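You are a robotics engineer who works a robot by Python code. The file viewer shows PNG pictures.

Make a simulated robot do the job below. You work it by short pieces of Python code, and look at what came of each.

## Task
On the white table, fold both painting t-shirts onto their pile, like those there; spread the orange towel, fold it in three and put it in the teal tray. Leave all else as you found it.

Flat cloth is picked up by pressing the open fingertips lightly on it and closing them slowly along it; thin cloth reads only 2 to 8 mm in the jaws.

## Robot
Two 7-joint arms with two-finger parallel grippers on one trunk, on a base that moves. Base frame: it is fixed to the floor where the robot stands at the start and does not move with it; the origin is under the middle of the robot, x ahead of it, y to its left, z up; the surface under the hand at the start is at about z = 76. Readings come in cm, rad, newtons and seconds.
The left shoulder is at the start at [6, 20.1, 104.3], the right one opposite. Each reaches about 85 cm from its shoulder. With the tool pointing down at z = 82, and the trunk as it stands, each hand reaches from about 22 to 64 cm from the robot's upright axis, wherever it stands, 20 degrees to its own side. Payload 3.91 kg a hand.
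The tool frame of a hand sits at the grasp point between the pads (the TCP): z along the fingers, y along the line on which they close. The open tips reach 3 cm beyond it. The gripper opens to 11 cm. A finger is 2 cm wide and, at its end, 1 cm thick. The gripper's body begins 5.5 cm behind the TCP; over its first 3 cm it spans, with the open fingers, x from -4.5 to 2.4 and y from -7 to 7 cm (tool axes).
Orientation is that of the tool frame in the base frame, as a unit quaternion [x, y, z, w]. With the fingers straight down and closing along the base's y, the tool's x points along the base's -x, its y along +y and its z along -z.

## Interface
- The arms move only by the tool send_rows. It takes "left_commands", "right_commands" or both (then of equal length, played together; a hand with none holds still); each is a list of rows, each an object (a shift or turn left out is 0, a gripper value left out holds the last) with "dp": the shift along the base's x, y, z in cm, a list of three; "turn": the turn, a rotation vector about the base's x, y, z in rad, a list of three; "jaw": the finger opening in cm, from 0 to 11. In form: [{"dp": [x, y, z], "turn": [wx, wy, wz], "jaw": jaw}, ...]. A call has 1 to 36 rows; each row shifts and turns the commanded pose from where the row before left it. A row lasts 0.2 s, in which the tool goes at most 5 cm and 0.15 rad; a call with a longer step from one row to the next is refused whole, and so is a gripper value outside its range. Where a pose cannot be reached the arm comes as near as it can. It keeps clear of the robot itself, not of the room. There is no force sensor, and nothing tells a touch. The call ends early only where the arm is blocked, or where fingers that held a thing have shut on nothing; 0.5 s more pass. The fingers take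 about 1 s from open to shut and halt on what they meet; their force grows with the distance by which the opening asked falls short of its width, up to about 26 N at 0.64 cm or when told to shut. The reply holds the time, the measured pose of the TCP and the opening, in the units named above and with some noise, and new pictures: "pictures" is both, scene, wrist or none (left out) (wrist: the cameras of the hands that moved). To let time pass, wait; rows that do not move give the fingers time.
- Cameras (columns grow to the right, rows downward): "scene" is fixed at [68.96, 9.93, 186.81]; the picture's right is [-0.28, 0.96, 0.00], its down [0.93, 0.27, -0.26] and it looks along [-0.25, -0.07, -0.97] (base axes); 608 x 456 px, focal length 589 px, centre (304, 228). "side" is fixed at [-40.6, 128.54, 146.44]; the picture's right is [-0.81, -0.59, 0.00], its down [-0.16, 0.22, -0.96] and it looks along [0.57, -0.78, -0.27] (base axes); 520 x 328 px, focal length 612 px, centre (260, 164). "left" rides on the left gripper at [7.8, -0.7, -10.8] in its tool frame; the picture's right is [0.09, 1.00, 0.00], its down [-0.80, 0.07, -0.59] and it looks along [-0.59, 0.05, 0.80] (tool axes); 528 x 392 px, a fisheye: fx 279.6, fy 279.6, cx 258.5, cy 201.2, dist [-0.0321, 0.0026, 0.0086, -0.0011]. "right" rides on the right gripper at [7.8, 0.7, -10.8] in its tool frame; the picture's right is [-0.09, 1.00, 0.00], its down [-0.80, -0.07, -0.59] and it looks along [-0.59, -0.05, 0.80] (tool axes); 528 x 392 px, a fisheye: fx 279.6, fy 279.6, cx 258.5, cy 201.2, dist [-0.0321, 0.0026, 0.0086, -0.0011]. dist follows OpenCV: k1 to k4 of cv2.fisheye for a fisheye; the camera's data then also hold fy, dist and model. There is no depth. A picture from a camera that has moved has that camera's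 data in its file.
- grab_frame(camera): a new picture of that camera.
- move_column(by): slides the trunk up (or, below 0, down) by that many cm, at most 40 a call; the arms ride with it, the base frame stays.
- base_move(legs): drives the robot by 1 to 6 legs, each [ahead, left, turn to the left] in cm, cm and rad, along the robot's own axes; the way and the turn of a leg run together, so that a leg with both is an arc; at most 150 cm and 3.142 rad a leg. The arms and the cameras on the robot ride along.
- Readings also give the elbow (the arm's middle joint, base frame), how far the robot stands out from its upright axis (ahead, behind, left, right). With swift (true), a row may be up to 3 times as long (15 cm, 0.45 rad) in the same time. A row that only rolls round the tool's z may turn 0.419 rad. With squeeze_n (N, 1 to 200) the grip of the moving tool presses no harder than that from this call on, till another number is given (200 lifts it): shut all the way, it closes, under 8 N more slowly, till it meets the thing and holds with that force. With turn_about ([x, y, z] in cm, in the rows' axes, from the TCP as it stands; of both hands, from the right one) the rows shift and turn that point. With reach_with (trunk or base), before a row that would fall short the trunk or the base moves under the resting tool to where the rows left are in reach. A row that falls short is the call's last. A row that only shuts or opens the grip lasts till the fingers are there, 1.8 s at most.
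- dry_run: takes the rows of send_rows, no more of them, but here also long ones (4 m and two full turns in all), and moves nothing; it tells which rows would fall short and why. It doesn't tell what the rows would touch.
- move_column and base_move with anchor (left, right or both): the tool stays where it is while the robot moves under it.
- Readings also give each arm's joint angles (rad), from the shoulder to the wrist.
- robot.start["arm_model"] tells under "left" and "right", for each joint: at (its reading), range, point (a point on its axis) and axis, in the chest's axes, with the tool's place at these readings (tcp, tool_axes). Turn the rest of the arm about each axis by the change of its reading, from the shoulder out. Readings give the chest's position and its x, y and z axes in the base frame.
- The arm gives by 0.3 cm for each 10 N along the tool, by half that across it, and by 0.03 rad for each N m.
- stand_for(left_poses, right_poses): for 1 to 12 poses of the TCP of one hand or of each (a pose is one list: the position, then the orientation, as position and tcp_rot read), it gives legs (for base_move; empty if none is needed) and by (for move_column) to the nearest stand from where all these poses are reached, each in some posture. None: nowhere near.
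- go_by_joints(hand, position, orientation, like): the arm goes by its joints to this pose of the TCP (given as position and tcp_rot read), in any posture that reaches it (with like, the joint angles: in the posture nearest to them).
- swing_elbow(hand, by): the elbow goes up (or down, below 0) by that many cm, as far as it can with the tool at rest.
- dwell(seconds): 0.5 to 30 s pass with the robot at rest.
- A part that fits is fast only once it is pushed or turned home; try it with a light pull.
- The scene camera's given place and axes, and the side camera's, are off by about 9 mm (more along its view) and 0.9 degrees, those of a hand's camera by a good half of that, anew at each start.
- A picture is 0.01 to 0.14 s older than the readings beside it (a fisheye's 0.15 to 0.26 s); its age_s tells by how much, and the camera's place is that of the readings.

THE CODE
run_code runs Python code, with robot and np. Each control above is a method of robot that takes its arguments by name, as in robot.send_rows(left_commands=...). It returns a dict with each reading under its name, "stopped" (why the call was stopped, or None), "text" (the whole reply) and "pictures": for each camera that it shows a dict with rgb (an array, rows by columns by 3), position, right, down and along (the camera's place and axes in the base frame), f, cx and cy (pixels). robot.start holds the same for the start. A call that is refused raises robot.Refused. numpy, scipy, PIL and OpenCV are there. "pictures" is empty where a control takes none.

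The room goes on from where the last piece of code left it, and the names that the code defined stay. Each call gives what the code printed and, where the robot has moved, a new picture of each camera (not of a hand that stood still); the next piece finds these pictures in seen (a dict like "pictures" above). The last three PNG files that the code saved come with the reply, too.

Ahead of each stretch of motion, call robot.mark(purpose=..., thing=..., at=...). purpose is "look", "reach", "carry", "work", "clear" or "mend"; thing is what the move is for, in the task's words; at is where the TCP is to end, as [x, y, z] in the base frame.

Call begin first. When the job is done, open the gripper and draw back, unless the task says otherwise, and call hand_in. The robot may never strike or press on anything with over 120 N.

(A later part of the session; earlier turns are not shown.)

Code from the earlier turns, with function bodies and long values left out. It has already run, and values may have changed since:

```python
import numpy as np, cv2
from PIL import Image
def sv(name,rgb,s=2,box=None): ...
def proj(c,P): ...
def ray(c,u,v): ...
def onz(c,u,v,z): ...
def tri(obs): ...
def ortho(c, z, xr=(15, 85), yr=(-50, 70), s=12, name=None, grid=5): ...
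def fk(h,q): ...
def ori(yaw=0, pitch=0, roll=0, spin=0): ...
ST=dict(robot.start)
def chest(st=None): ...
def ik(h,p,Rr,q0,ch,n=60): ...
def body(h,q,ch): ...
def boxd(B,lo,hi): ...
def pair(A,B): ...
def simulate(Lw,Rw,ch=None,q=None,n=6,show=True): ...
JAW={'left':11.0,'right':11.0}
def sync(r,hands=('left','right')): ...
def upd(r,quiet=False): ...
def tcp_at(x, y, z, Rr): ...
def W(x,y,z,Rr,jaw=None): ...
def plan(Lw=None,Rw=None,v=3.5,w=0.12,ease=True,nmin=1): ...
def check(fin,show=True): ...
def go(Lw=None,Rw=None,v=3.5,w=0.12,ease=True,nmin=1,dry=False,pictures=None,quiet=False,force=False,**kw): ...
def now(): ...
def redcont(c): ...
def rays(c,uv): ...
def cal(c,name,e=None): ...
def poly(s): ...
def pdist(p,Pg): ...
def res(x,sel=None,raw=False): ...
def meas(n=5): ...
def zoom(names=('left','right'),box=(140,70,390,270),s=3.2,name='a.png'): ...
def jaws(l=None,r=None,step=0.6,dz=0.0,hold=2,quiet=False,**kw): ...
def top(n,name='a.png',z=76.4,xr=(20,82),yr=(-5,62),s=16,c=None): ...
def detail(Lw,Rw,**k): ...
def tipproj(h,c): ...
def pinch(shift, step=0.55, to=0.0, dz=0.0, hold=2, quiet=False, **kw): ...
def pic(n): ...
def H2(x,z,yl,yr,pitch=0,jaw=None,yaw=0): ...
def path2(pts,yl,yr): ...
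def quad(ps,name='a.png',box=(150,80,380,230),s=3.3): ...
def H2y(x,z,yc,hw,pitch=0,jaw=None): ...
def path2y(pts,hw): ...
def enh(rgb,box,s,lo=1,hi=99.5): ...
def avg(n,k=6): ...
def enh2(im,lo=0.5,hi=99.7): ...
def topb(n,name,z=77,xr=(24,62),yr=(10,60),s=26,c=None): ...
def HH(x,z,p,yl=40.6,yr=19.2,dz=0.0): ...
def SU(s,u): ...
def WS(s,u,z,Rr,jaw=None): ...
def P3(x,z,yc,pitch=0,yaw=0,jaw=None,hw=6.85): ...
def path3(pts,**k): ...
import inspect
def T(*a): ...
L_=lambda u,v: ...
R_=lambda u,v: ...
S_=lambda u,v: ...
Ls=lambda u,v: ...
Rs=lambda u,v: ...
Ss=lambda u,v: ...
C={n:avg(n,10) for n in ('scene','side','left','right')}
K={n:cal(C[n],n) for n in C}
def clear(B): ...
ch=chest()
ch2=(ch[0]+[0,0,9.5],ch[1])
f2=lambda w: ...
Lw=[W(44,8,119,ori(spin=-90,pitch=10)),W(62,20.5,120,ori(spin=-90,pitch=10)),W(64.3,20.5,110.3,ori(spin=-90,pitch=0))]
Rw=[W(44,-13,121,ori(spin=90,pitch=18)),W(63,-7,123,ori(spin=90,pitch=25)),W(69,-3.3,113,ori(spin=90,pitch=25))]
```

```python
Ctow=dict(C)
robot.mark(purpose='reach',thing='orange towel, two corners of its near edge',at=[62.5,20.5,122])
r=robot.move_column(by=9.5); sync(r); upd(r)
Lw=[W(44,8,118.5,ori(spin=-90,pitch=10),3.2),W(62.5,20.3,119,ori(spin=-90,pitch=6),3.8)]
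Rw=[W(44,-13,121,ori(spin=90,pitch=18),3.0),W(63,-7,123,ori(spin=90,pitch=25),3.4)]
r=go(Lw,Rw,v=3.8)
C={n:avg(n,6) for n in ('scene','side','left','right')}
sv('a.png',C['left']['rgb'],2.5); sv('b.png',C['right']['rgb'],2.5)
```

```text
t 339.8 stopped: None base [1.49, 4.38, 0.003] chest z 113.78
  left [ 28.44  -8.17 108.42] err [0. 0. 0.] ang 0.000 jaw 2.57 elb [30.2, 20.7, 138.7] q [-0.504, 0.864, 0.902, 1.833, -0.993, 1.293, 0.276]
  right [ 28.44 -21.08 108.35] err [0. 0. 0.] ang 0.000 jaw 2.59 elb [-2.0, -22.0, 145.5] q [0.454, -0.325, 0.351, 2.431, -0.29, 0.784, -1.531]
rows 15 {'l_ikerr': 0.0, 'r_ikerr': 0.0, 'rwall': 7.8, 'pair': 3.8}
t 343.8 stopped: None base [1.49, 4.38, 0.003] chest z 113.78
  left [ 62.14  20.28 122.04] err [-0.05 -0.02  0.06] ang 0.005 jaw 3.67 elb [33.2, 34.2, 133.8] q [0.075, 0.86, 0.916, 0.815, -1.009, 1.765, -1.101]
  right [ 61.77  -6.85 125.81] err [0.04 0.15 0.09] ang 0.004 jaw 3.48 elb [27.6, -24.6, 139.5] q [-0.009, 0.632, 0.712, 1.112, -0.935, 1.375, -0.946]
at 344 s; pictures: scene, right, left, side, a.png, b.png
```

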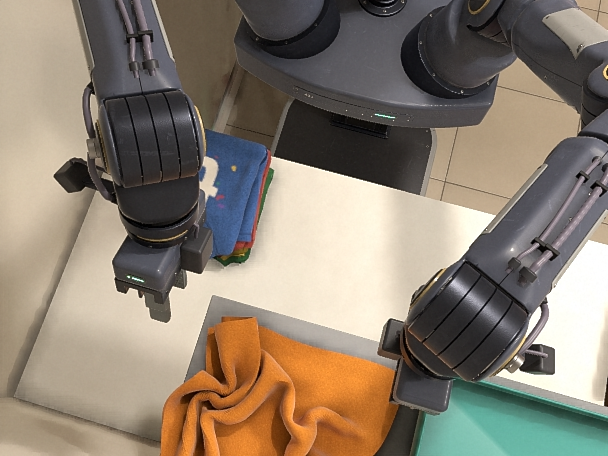

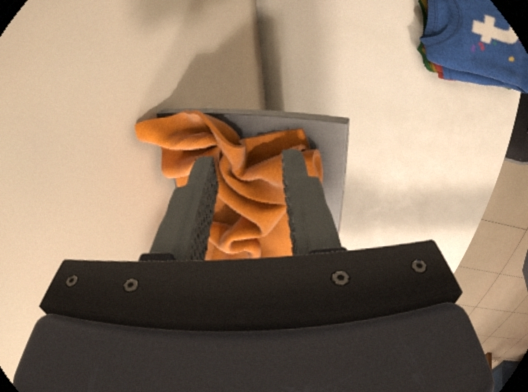

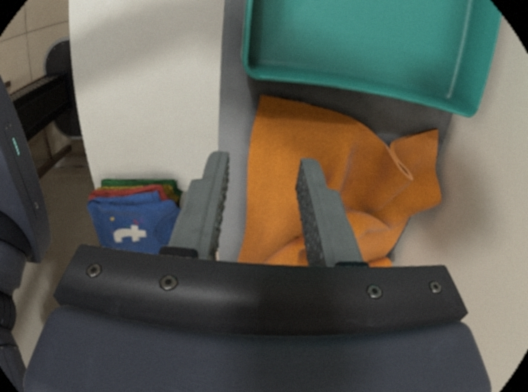

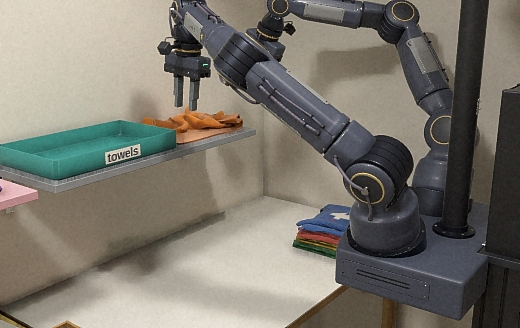

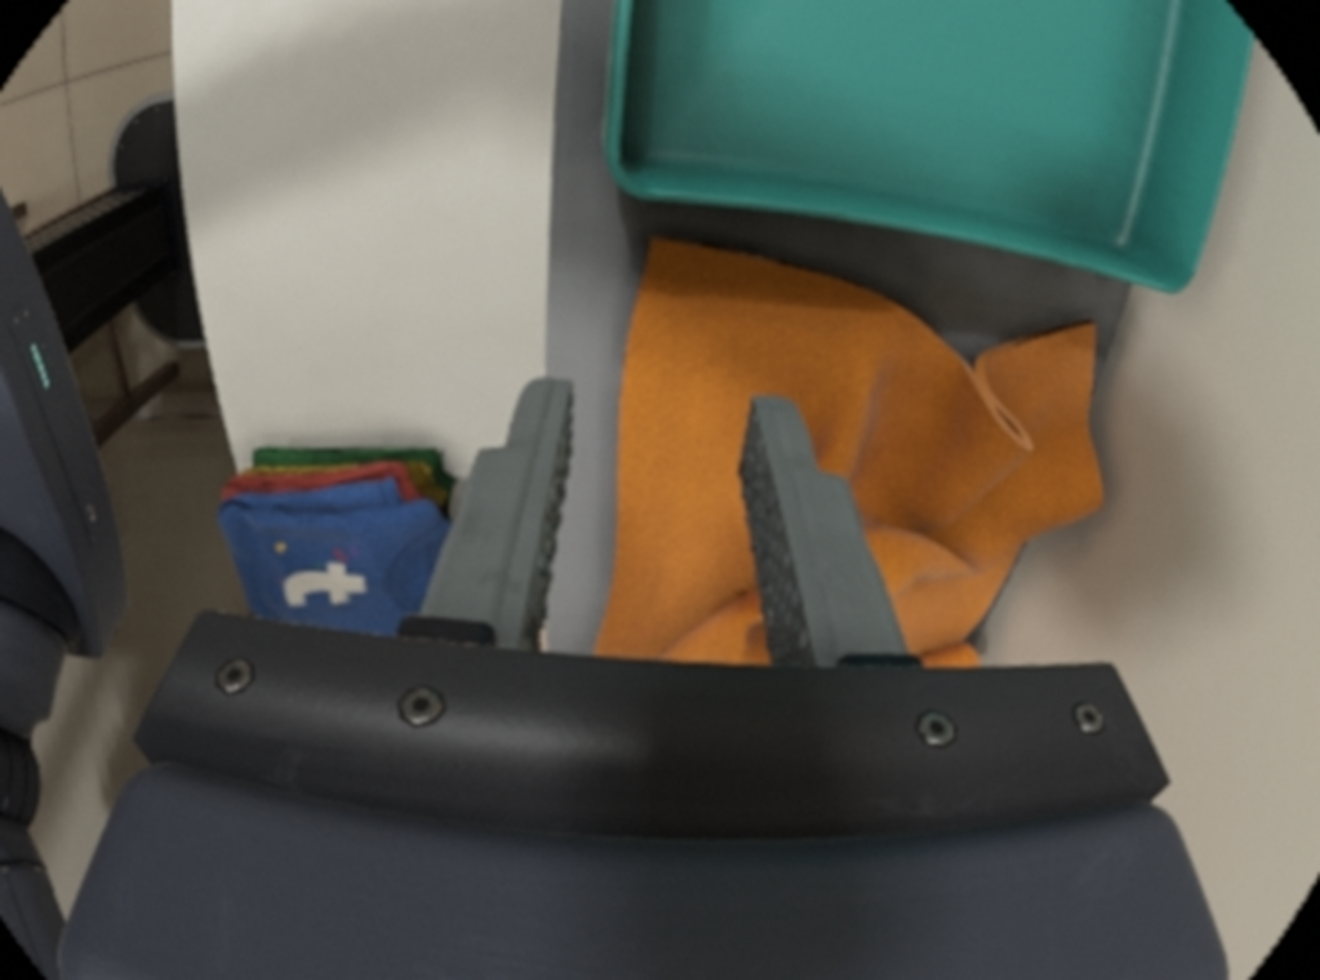

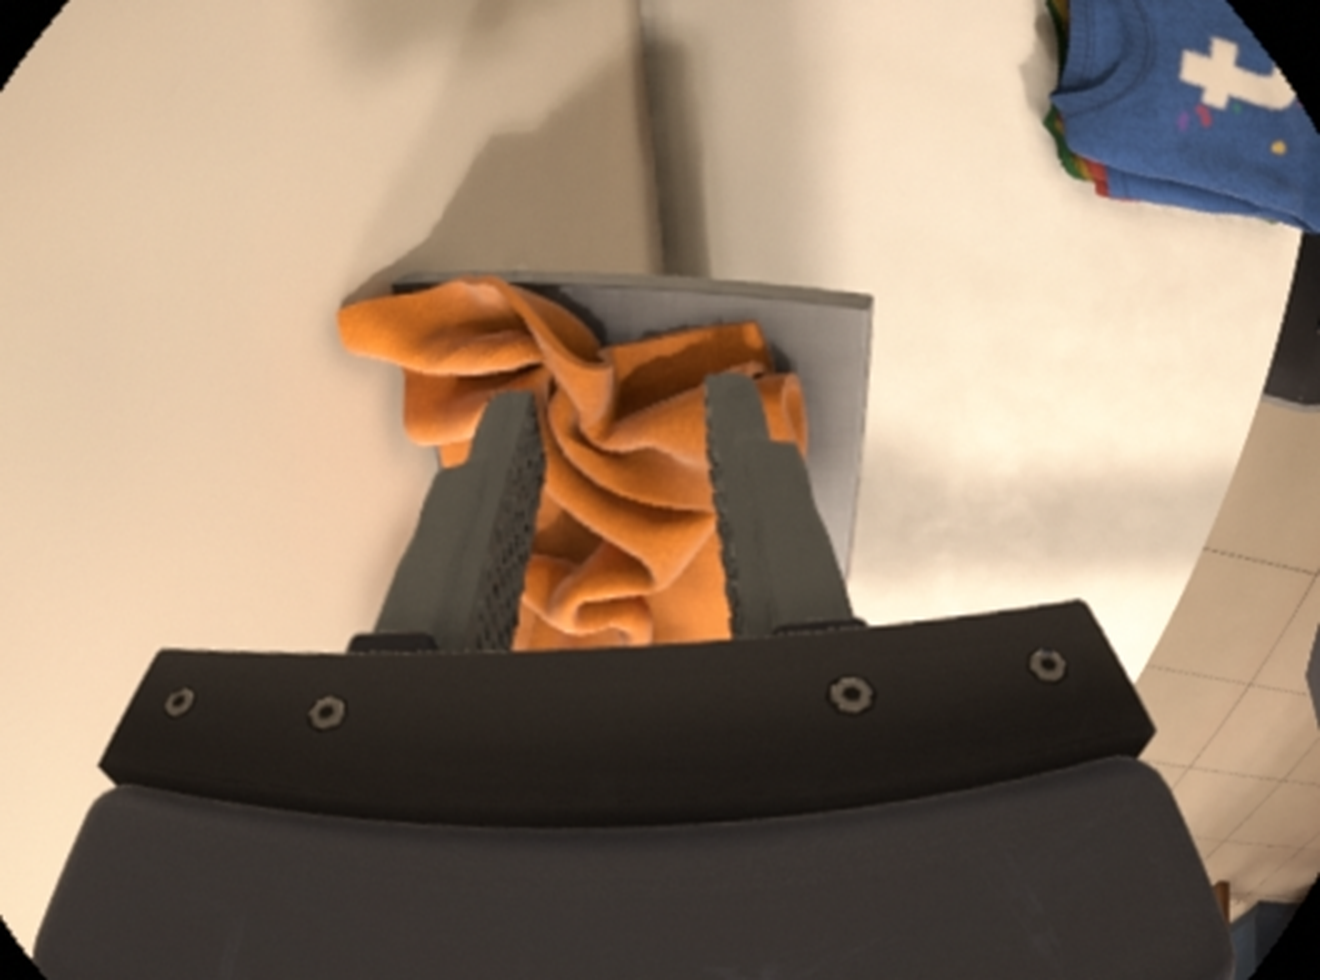

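```python
C={n:avg(n,12) for n in ('scene','side','left','right')}
K={n:cal(C[n],n) for n in C}
def gam(rgb,g=0.7): return (255*(rgb/255.)**g).astype(np.uint8)
sv('a.png',gam(C['right']['rgb'],0.8),7,box=(130,100,340,270))
sv('b.png',C['scene']['rgb'],10,box=(155,305,290,420))
sv('c.png',gam(C['left']['rgb'],0.75),6,box=(230,80,460,275))
```

```text
at 344 s; pictures: a.png, b.png, c.png
```

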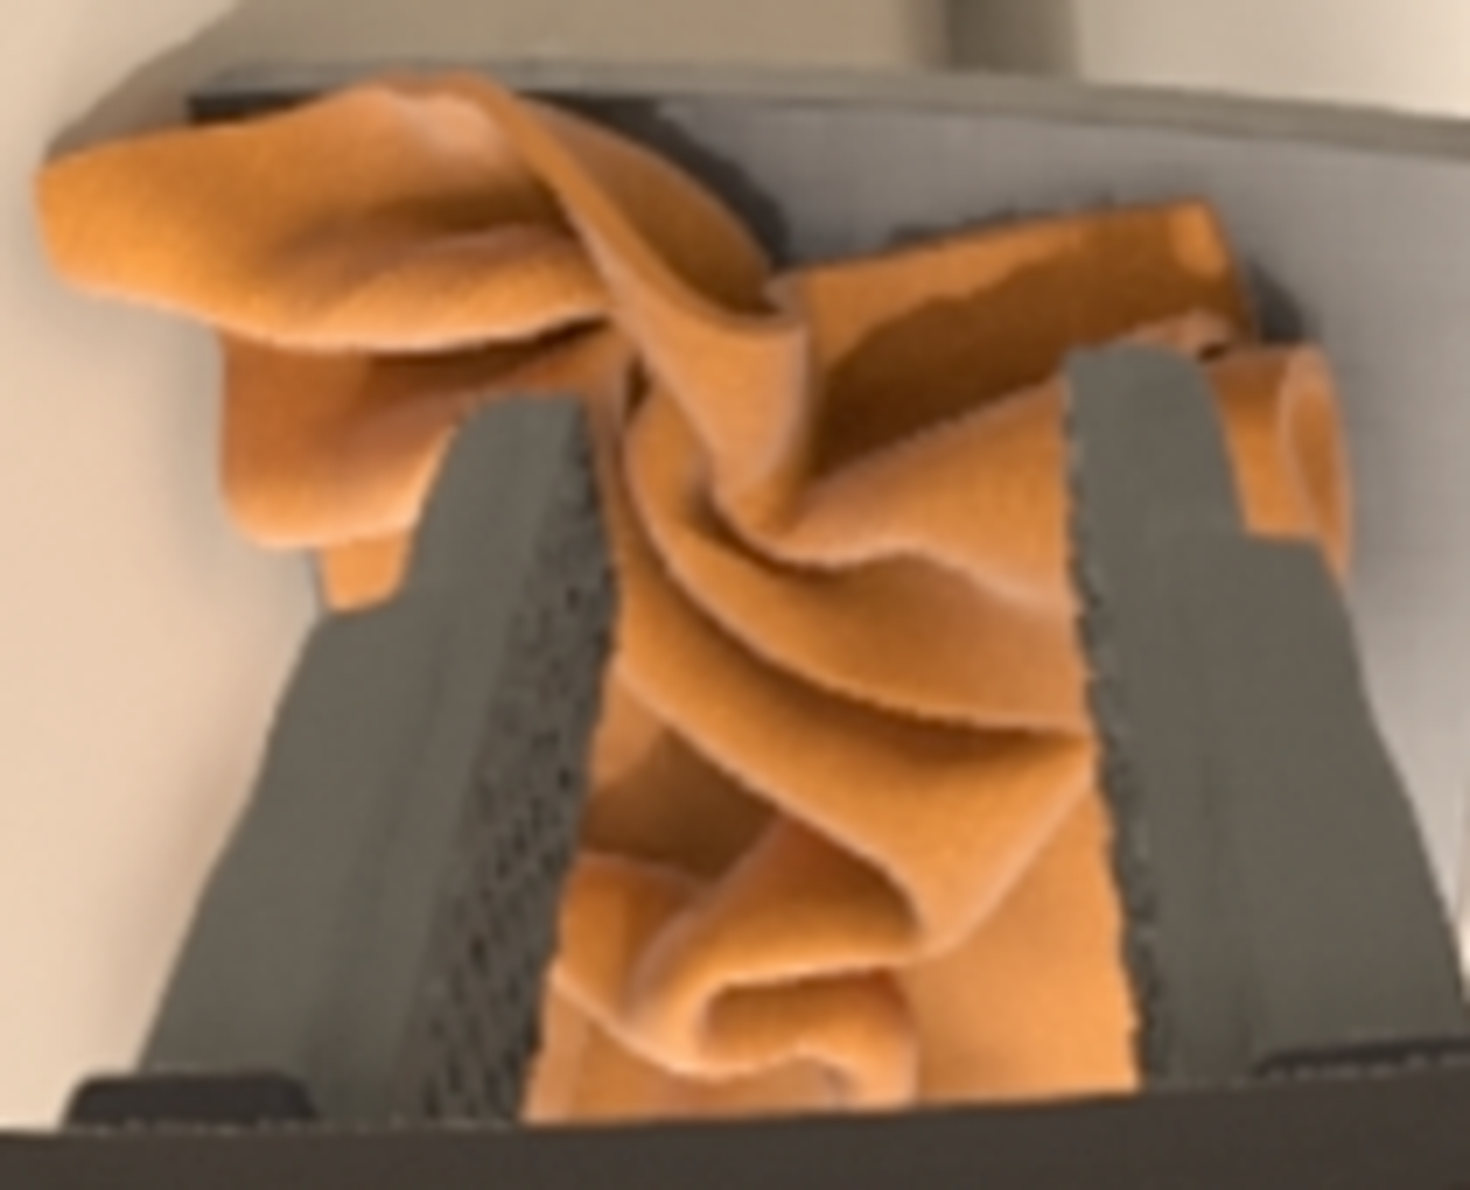

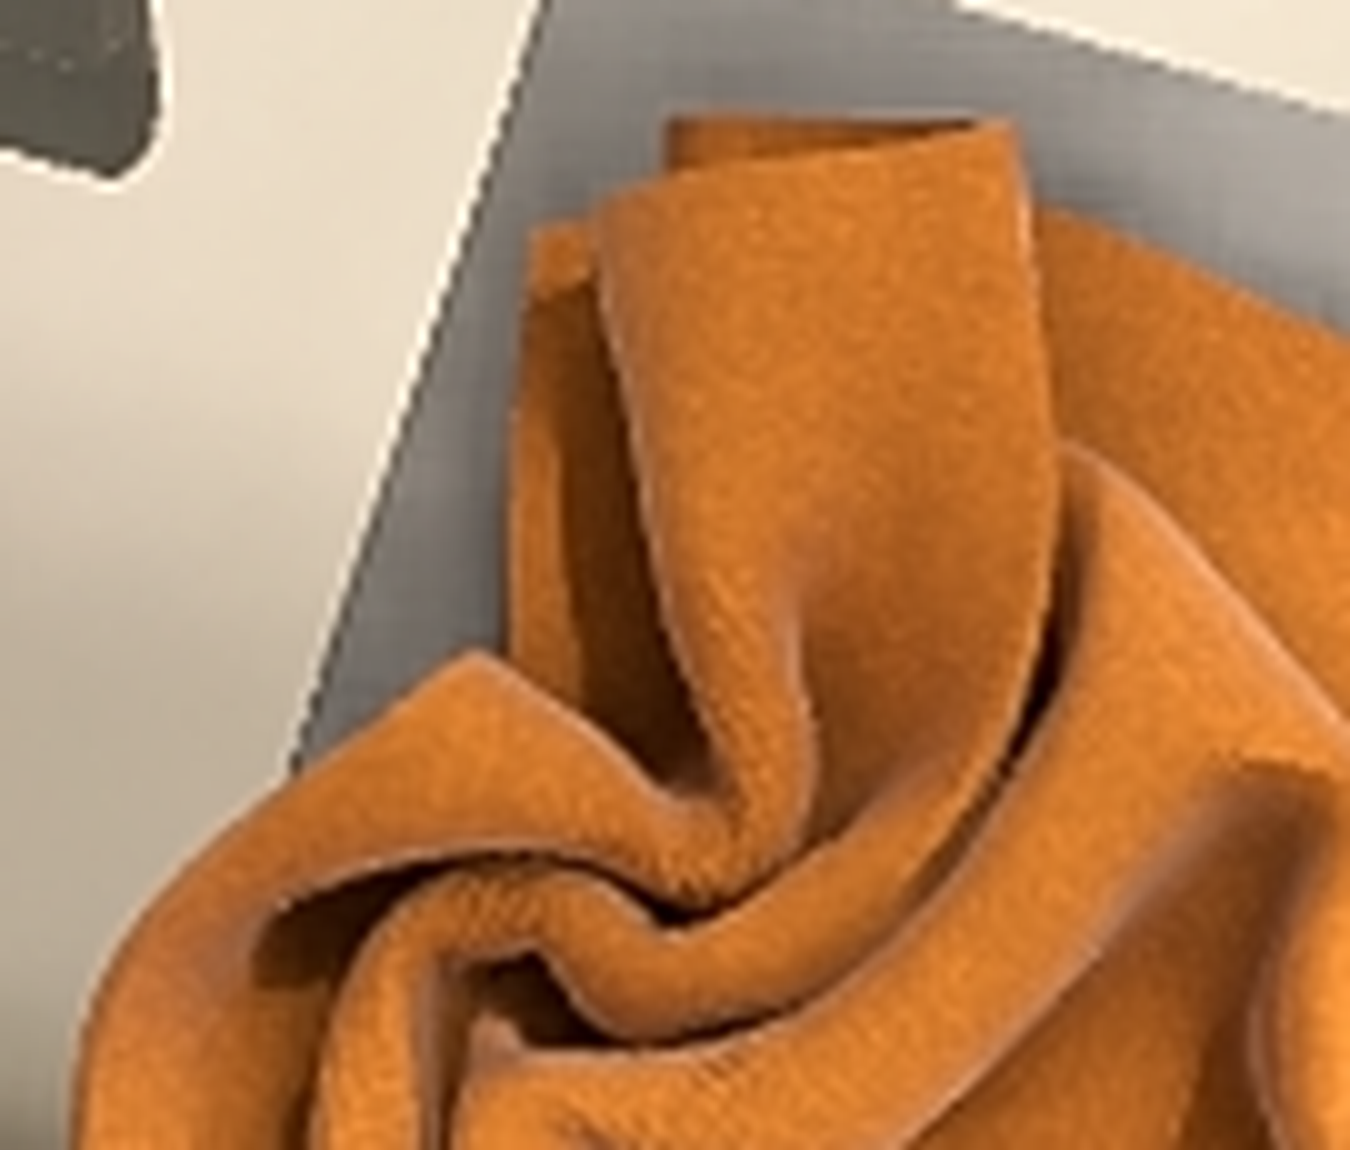

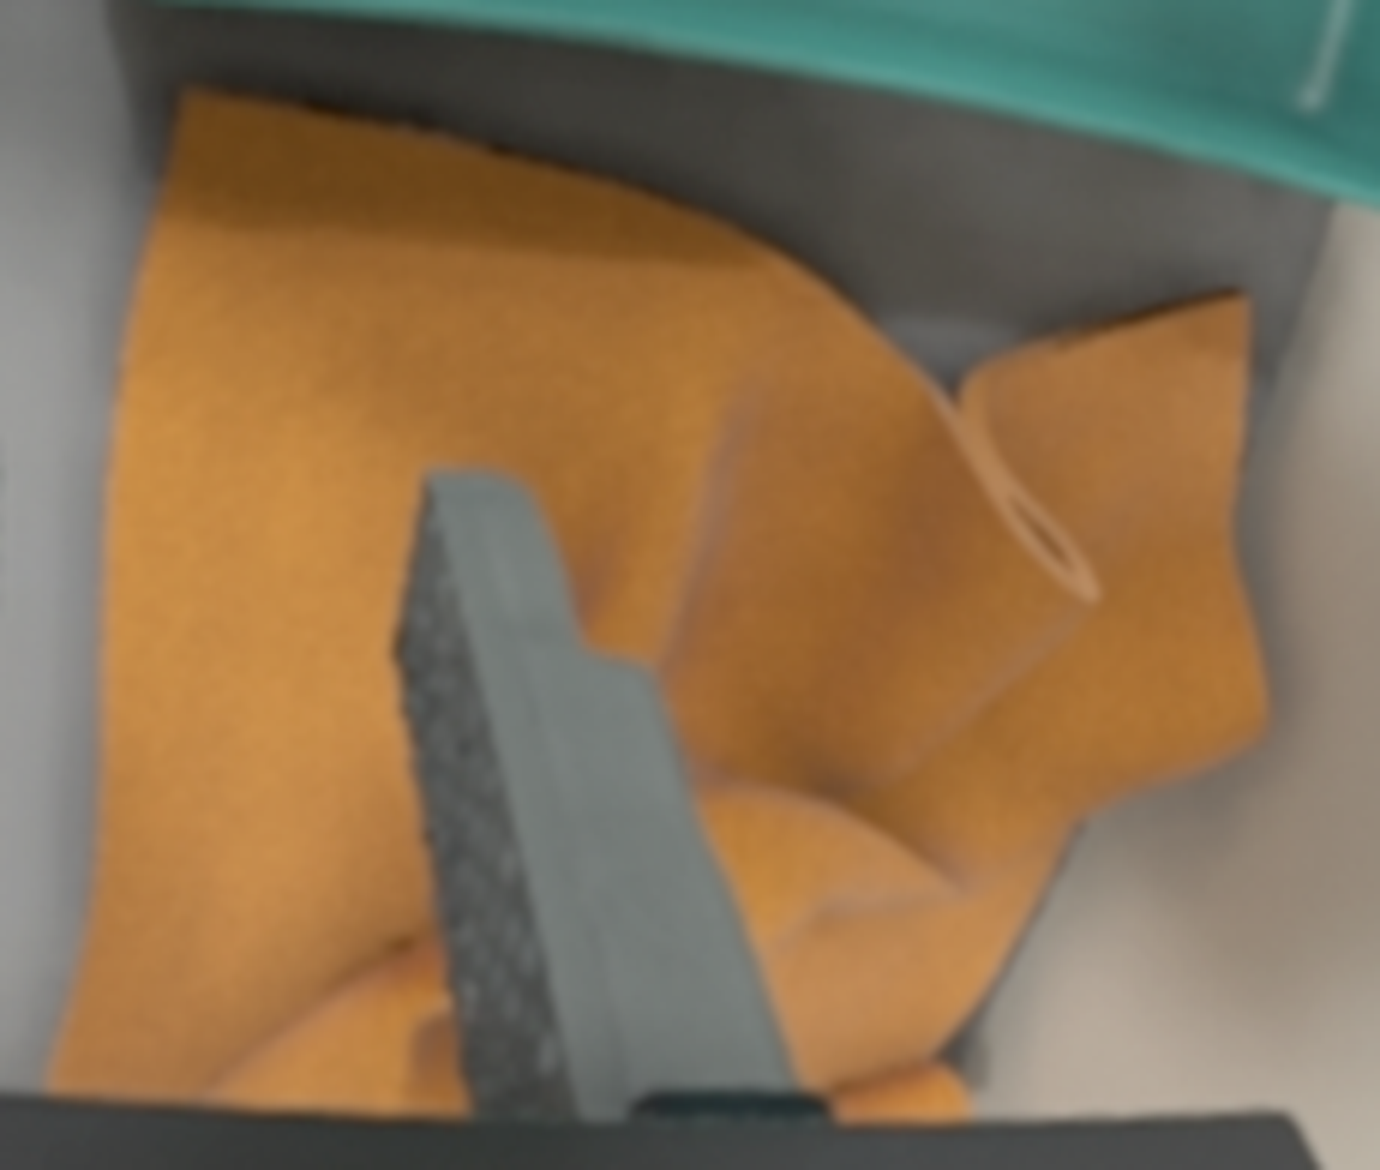

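```python
Rz=lambda u,v:(K['right'],130+u/7,100+v/7); Sz=lambda u,v:(K['scene'],155+u/10,305+v/10); Lz=lambda u,v:(K['left'],230+u/6,80+v/6)
Ks=cal(Ctow['scene'],'scene'); Kd=cal(Ctow['side'],'side')
S5=lambda u,v:(Ks,150+u/5,290+v/5); D10=lambda u,v:(Kd,130+u/10,95+v/10)
print('R corner',tri([Rz(1208,203),Sz(533,232)]))
print('upper loop right end',tri([Rz(1215,325),Sz(597,200)]), tri([Rz(1215,325),Sz(597,200),D10(1085,190)]))
print('lower loop right end',tri([Rz(1320,350),Sz(668,120)]))
print('ridge point',tri([Rz(800,325),Sz(475,655)]))
print('right edge far',tri([Rz(790,272),Sz(508,680)]))
print('shelf corner',tri([(K['right'],872/2.5,308/2.5),S5(316,25)]))
print('L corner',tri([Lz(184,92),S5(1297,437)]))
for z in (110.0,110.3,110.6):
    print(z,'Lcorner',onz(*Lz(184,92),z).round(2),onz(*S5(1297,437),z).round(2),'Rcorner',onz(*Rz(1208,203),z).round(2),onz(*Sz(533,232),z).round(2),'far L',onz(*Lz(1250,292),z).round(2))
a=ortho(K['left'],110.3,(57,83),(8,34),28); b=ortho(K['right'],110.3,(57,83),(-12,14),28)
Image.fromarray(np.hstack([gam(a),b])).save('a.png')
```

```text
R corner (array([ 64.12,  -4.19, 110.41]), [array([-0.4, -0.3]), array([ 0.3, -0.2])])
upper loop right end (array([ 63.57,  -3.19, 112.17]), [array([-1. , -0.6]), array([ 0.6, -0.6])]) (array([ 63.65,  -3.24, 113.78]), [array([-7.1,  6. ]), array([-1.8, -1.6]), array([1.7, 1.7])])
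lower loop right end (array([ 62.29,  -2.74, 111.57]), [array([-1.2, -0.7]), array([ 0.7, -0.8])])
ridge point (array([ 69.37,  -2.79, 112.96]), [array([-0.1, -0.1]), array([0., 0.])])
right edge far (array([ 69.84,  -2.77, 111.7 ]), [array([2.9, 2.2]), array([-2.7,  1.7])])
shelf corner (array([ 59.73,  -5.09, 109.65]), [array([-0.8, -0.4]), array([ 0.4, -0.5])])
L corner (array([ 62.92,  22.19, 109.81]), [array([ 0.3, -0.1]), array([-0.1, -0.2])])
110.0 Lcorner [ 62.87  22.22 110.  ] [ 62.96  22.17 110.  ] Rcorner [ 64.21  -4.   110.  ] [ 64.14  -4.29 110.  ] far L [ 82.49  21.43 110.  ]
110.3 Lcorner [ 62.84  22.3  110.3 ] [ 62.98  22.12 110.3 ] Rcorner [ 64.12  -4.12 110.3 ] [ 64.16  -4.24 110.3 ] far L [ 82.2   21.52 110.3 ]
110.6 Lcorner [ 62.8   22.38 110.6 ] [ 63.01  22.07 110.6 ] Rcorner [ 64.03  -4.25 110.6 ] [ 64.18  -4.18 110.6 ] far L [ 81.9   21.61 110.6 ]
at 344 s; pictures: a.png
```

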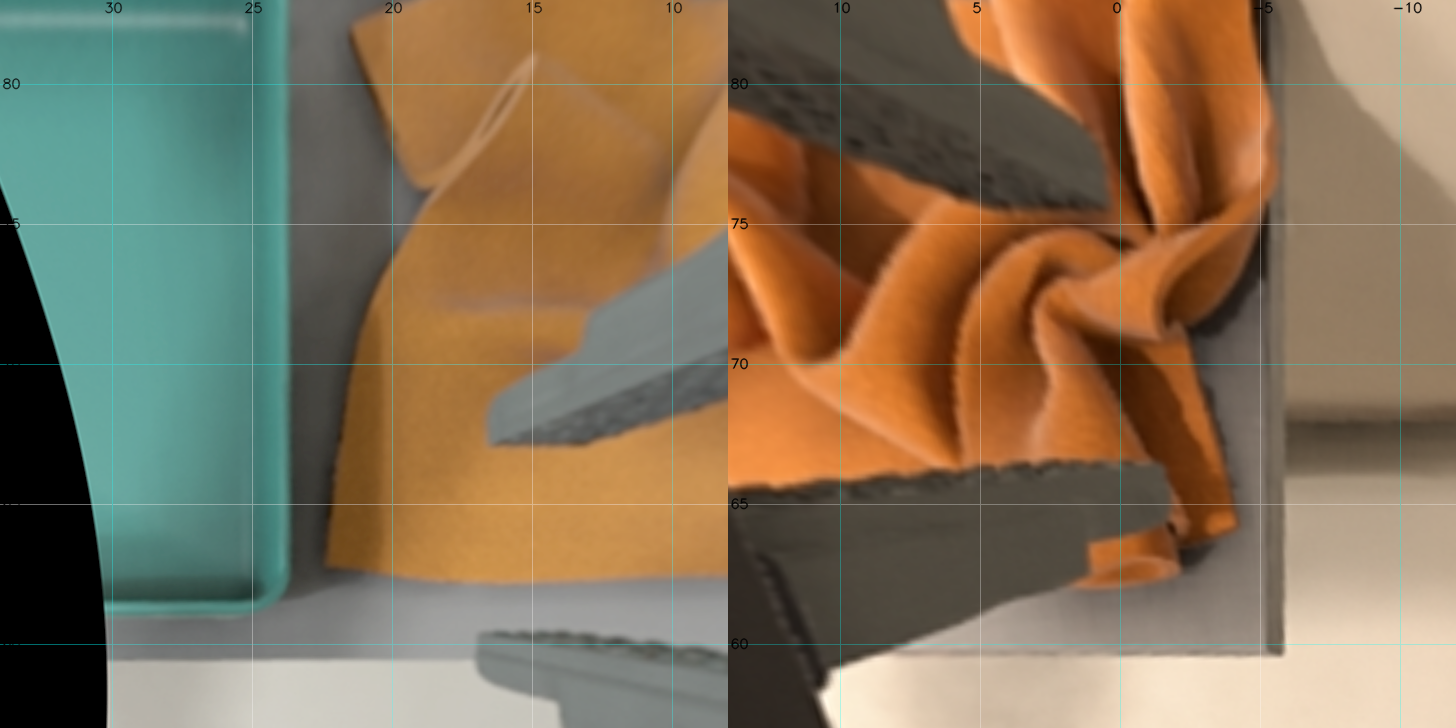

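```python
def clear(B):
    return dict(shelf=round(min(boxd(B,[59.3,-5.5,107.5],[85,61,109.9]),boxd(B,[60.5,24,110],[85,60,115.3]),boxd(B,[59,62,106],[85,140,111])),1),table=round((B[:,2]-B[:,3]).min()-76,1),
                wall=round(min((B[:,1]-B[:,3]).min()+42,81-(B[:,0]+B[:,3]).max()),1))
oL=ori(spin=-90); oR=ori(spin=90,roll=28,yaw=14)
Lw=[W(63.9,20.6,114.5,oL,3.8),W(64.1,20.7,111.5,oL,3.8),W(64.1,20.7,109.95,oL,3.8)]
Rw=[W(66.0,-7.0,115.5,ori(spin=90,roll=26,yaw=13,pitch=2),4.0),W(65.7,-4.3,111.6,oR,4.0),W(65.36,-2.83,109.95,oR,4.0)]
print(oR.as_matrix().round(2),Rw[-1][0])
go(Lw,Rw,v=[2.5,1.6,1.0],dry=True)
```

```text
[[ 0.21 -0.97 -0.11]
 [-0.86 -0.24  0.46]
 [-0.47  0.   -0.88]] [ 65.487122    -3.33985848 113.06831434]
rows 13 {'l_ikerr': 0.0, 'lshelf': 2.9, 'lwall': 9.4, 'r_ikerr': 0.0, 'rshelf': 6.8, 'rwall': 6.9}
dry: every row is in reach
at 344 s; pictures: scene, side
```

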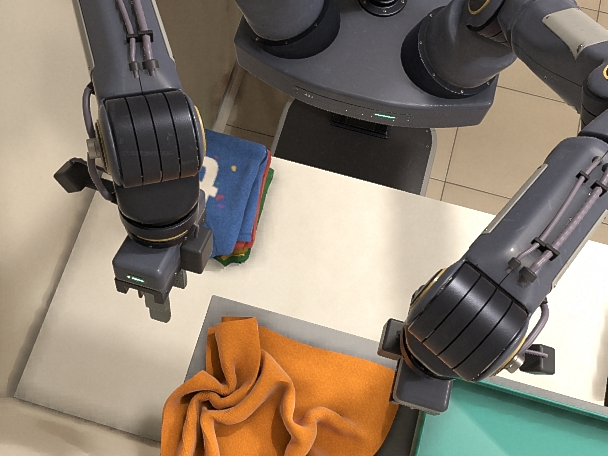

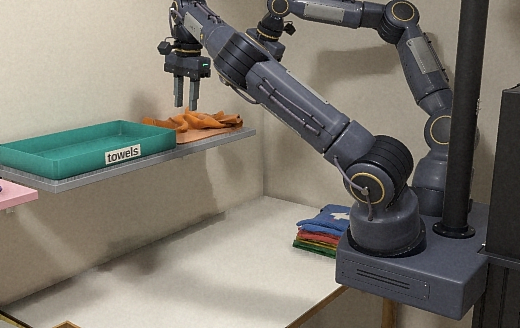

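```python
robot.mark(purpose='reach',thing='orange towel, two corners of its near edge',at=[64.1,20.7,113])
Lw=[W(63.9,20.6,114.5,oL,3.8),W(64.1,20.7,111.3,oL,3.8),W(64.1,20.7,110.0,oL,3.8)]
Rw=[W(66.0,-7.3,115.0,ori(spin=90,roll=26,yaw=13,pitch=2),4.0),W(65.8,-4.7,111.1,oR,4.0),W(65.36,-2.83,110.0,oR,4.0)]
r=go(Lw,Rw,v=[2.5,1.6,1.0])
C={n:avg(n,5) for n in ('scene','side','left','right')}
Image.fromarray(np.hstack([np.array(Image.fromarray(gam(C[n]['rgb'],0.8)).crop((130,60,400,270)).resize((783,609),Image.LANCZOS)) for n in ('left','right')])).save('a.png')
sv('b.png',C['side']['rgb'],8,box=(130,60,290,160))
```

```text
rows 13 {'l_ikerr': 0.0, 'lshelf': 3.0, 'lwall': 9.4, 'r_ikerr': 0.0, 'rshelf': 6.8, 'rwall': 6.8}
t 347.1 stopped: None base [1.49, 4.38, 0.003] chest z 113.79
  left [ 64.07  20.62 113.3 ] err [-0.03 -0.08  0.3 ] ang 0.005 jaw 3.65 elb [35.8, 34.2, 130.0] q [0.115, 0.995, 0.855, 0.817, -1.0, 1.691, -1.121]
  right [ 65.6   -3.23 113.31] err [0.11 0.11 0.19] ang 0.005 jaw 4.0 elb [38.2, -22.0, 126.7] q [0.056, 1.131, 0.84, 0.553, -0.588, 1.674, -1.44]
at 347 s; pictures: scene, right, left, side, a.png, b.png
```

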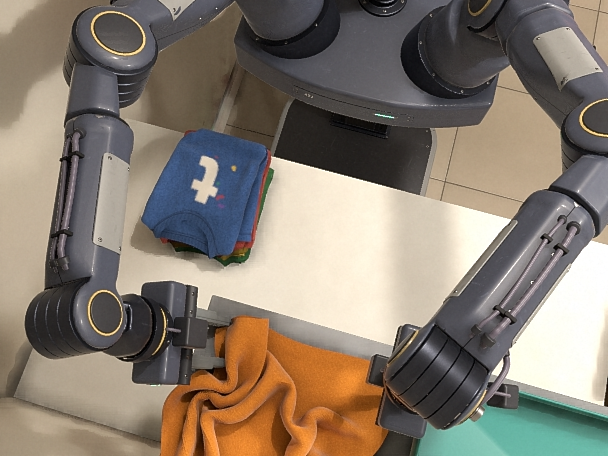

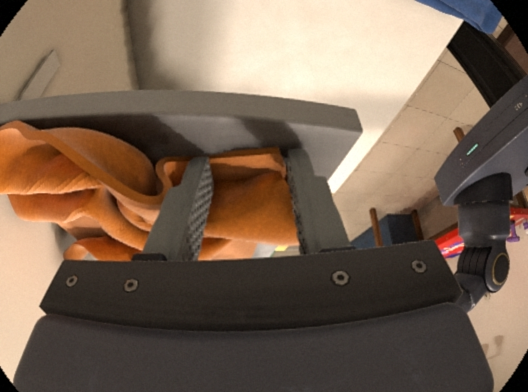

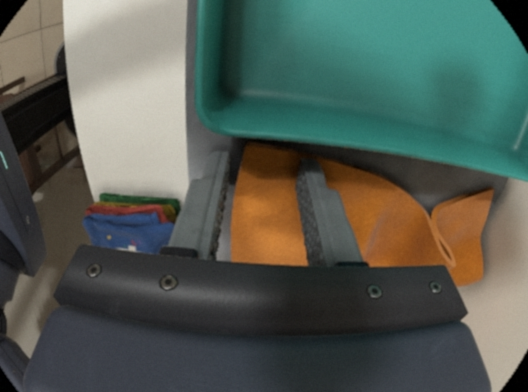

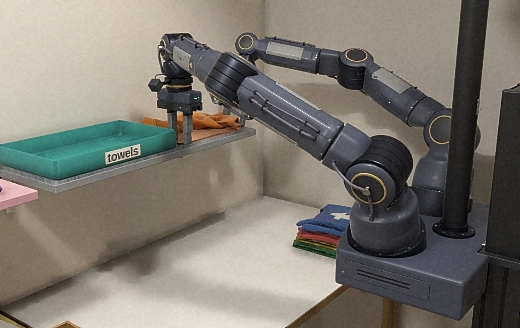

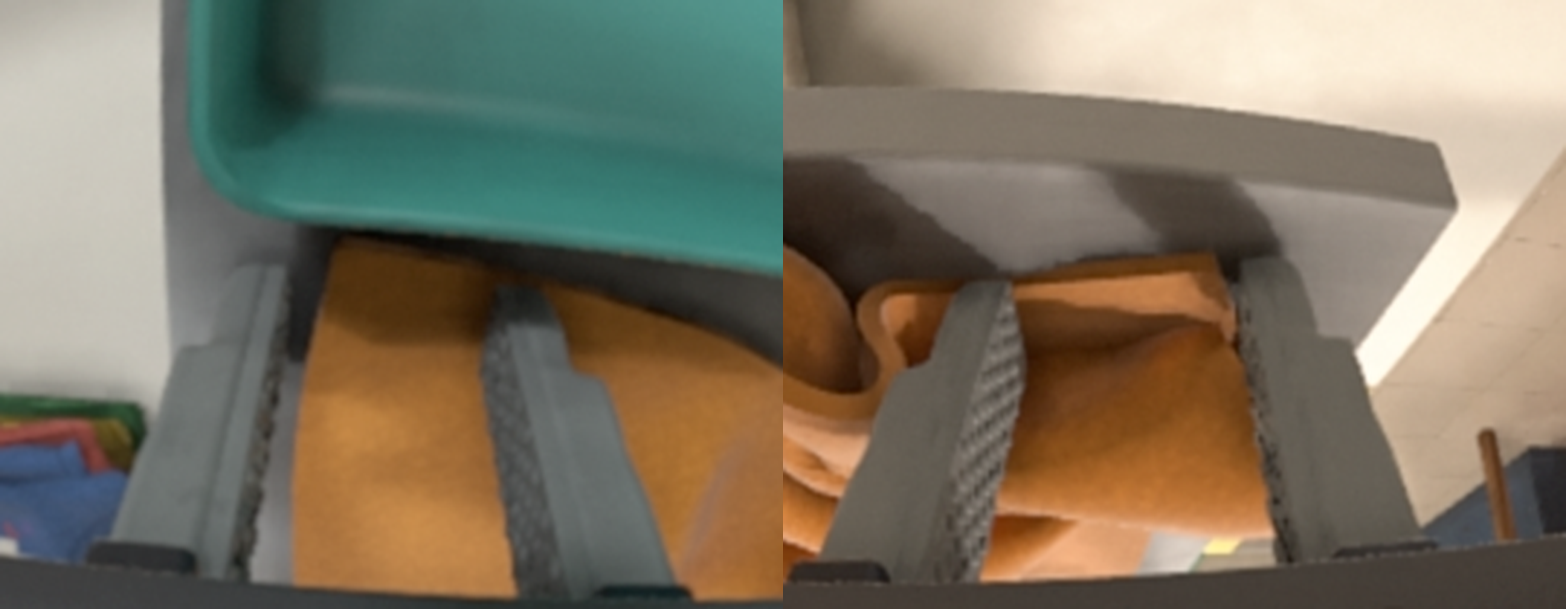

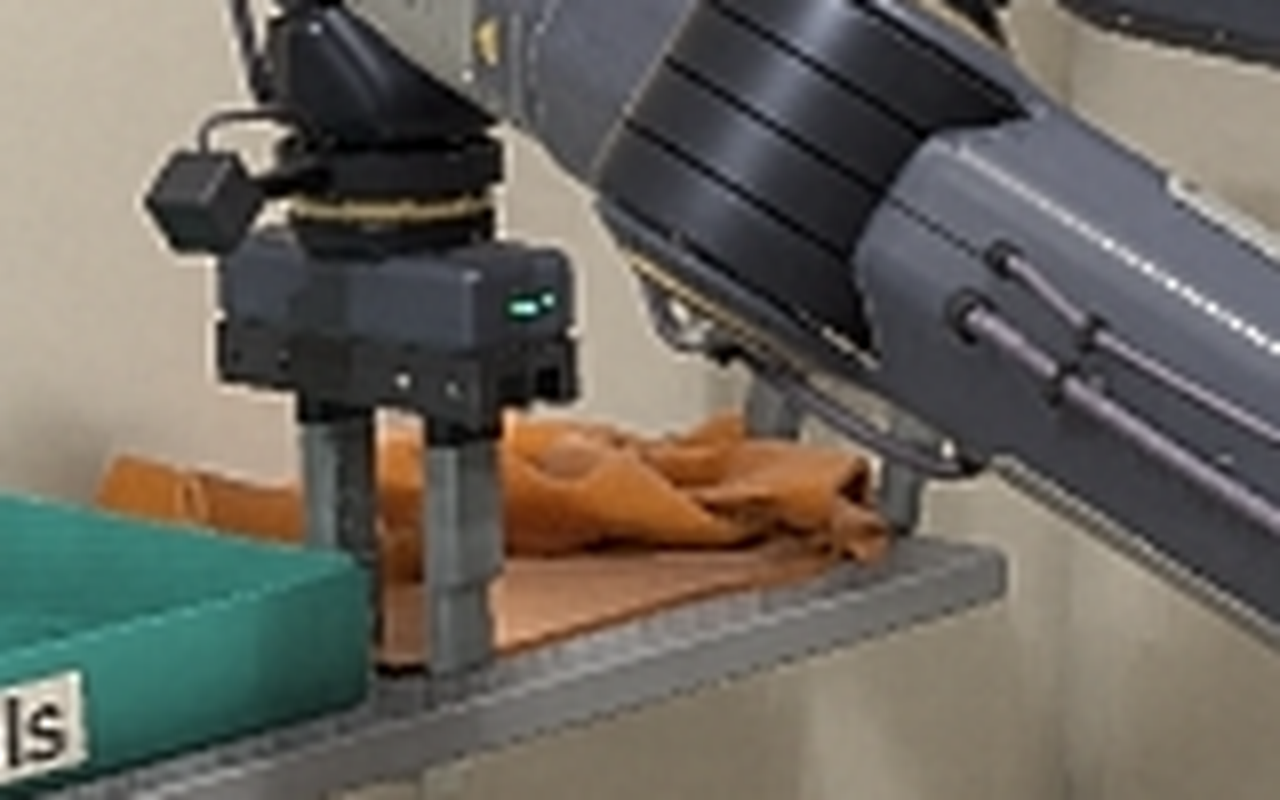

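```python
r=pinch({'left':[0.8,0,0.08]},step=0.55)
if r['stopped']: JAW['left']=float(r['left_opening'])
q1={n:pic(n) for n in ('left','right')}
quad([q1],'a.png',box=(130,60,400,260),s=2.9)
```

```text
t 349.1 stopped: None base [1.49, 4.38, 0.003] chest z 113.79
  left [ 64.79  20.61 113.31] err [-0.11 -0.09  0.23] ang 0.003 jaw 0.43 elb [36.3, 33.4, 129.6] q [0.093, 1.018, 0.843, 0.757, -1.005, 1.709, -1.147]
  right [ 65.6   -3.22 113.31] err [0.11 0.12 0.19] ang 0.005 jaw 4.0 elb [38.2, -22.0, 126.7] q [0.056, 1.133, 0.84, 0.553, -0.588, 1.674, -1.44]
at 349 s; pictures: scene, left, side, a.png
```

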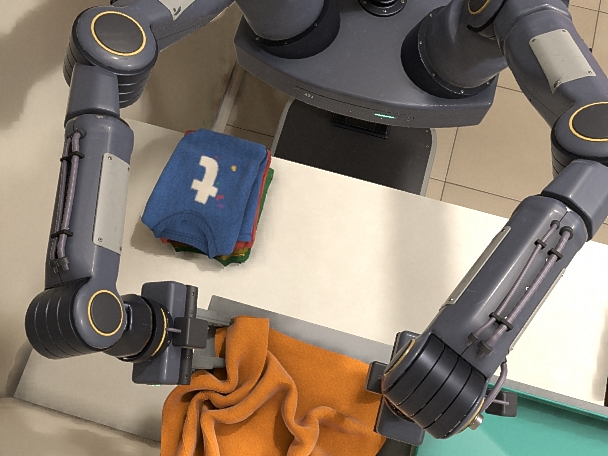

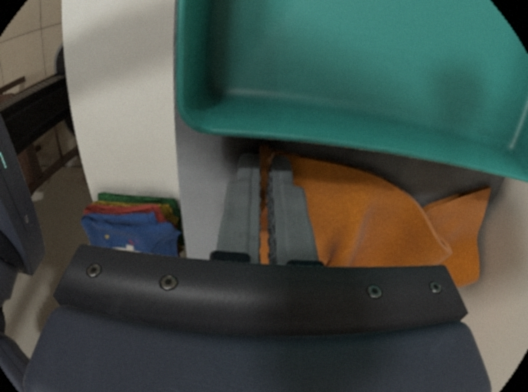

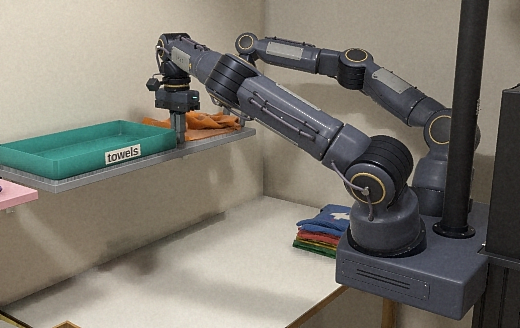

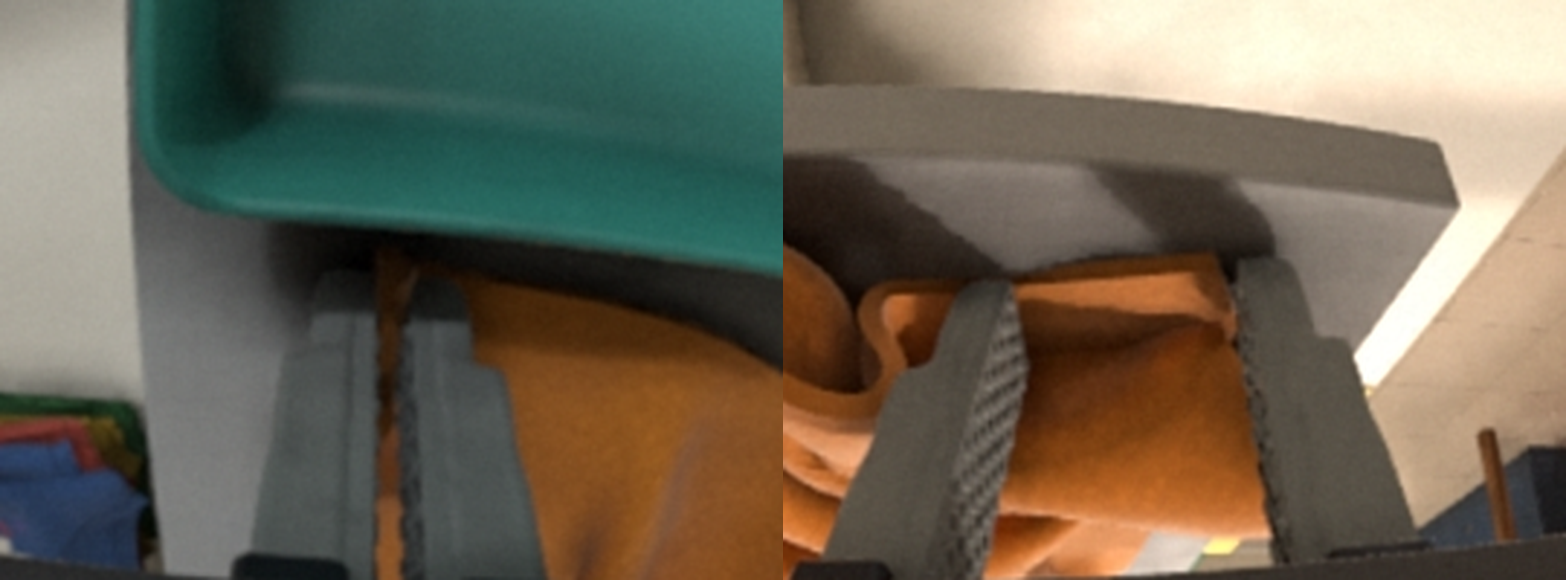

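```python
robot.mark(purpose='work',thing='orange towel: draw the near edge out',at=[57,25,132])
Lw=[W(64.0,20.4,116,oL),W(61,22.3,123,ori(spin=-90,pitch=6,roll=-6)),W(57.5,25,128.5,ori(spin=-90,pitch=12,roll=-12))]
r=go(Lw,None,v=2.4)
C={n:avg(n,4) for n in ('scene','side','left','right')}
Image.fromarray(np.hstack([np.array(Image.fromarray(gam(C[n]['rgb'],0.8)).resize((792,588),Image.LANCZOS)) for n in ('left','right')])).save('a.png')
sv('b.png',C['side']['rgb'],7,box=(120,20,300,160)); sv('c.png',C['scene']['rgb'],4,box=(140,250,470,456))
```

```text
rows 11 {'l_ikerr': 0.0, 'lshelf': 3.9, 'lwall': 8.7, 'rshelf': 7.1, 'rwall': 7.3}
t 351.8 stopped: None base [1.49, 4.38, 0.003] chest z 113.71
  left [ 56.84  24.67 131.66] err [-0.04  0.04  0.08] ang 0.003 jaw 0.41 elb [26.4, 39.5, 137.7] q [0.29, 0.616, 1.084, 0.899, -0.792, 1.752, -1.121]
  right [ 65.58  -3.19 113.32] err [0.09 0.15 0.2 ] ang 0.004 jaw 4.0 elb [38.2, -22.0, 126.7] q [0.054, 1.131, 0.841, 0.552, -0.586, 1.677, -1.44]
at 352 s; pictures: scene, left, side, a.png, b.png, c.png
```

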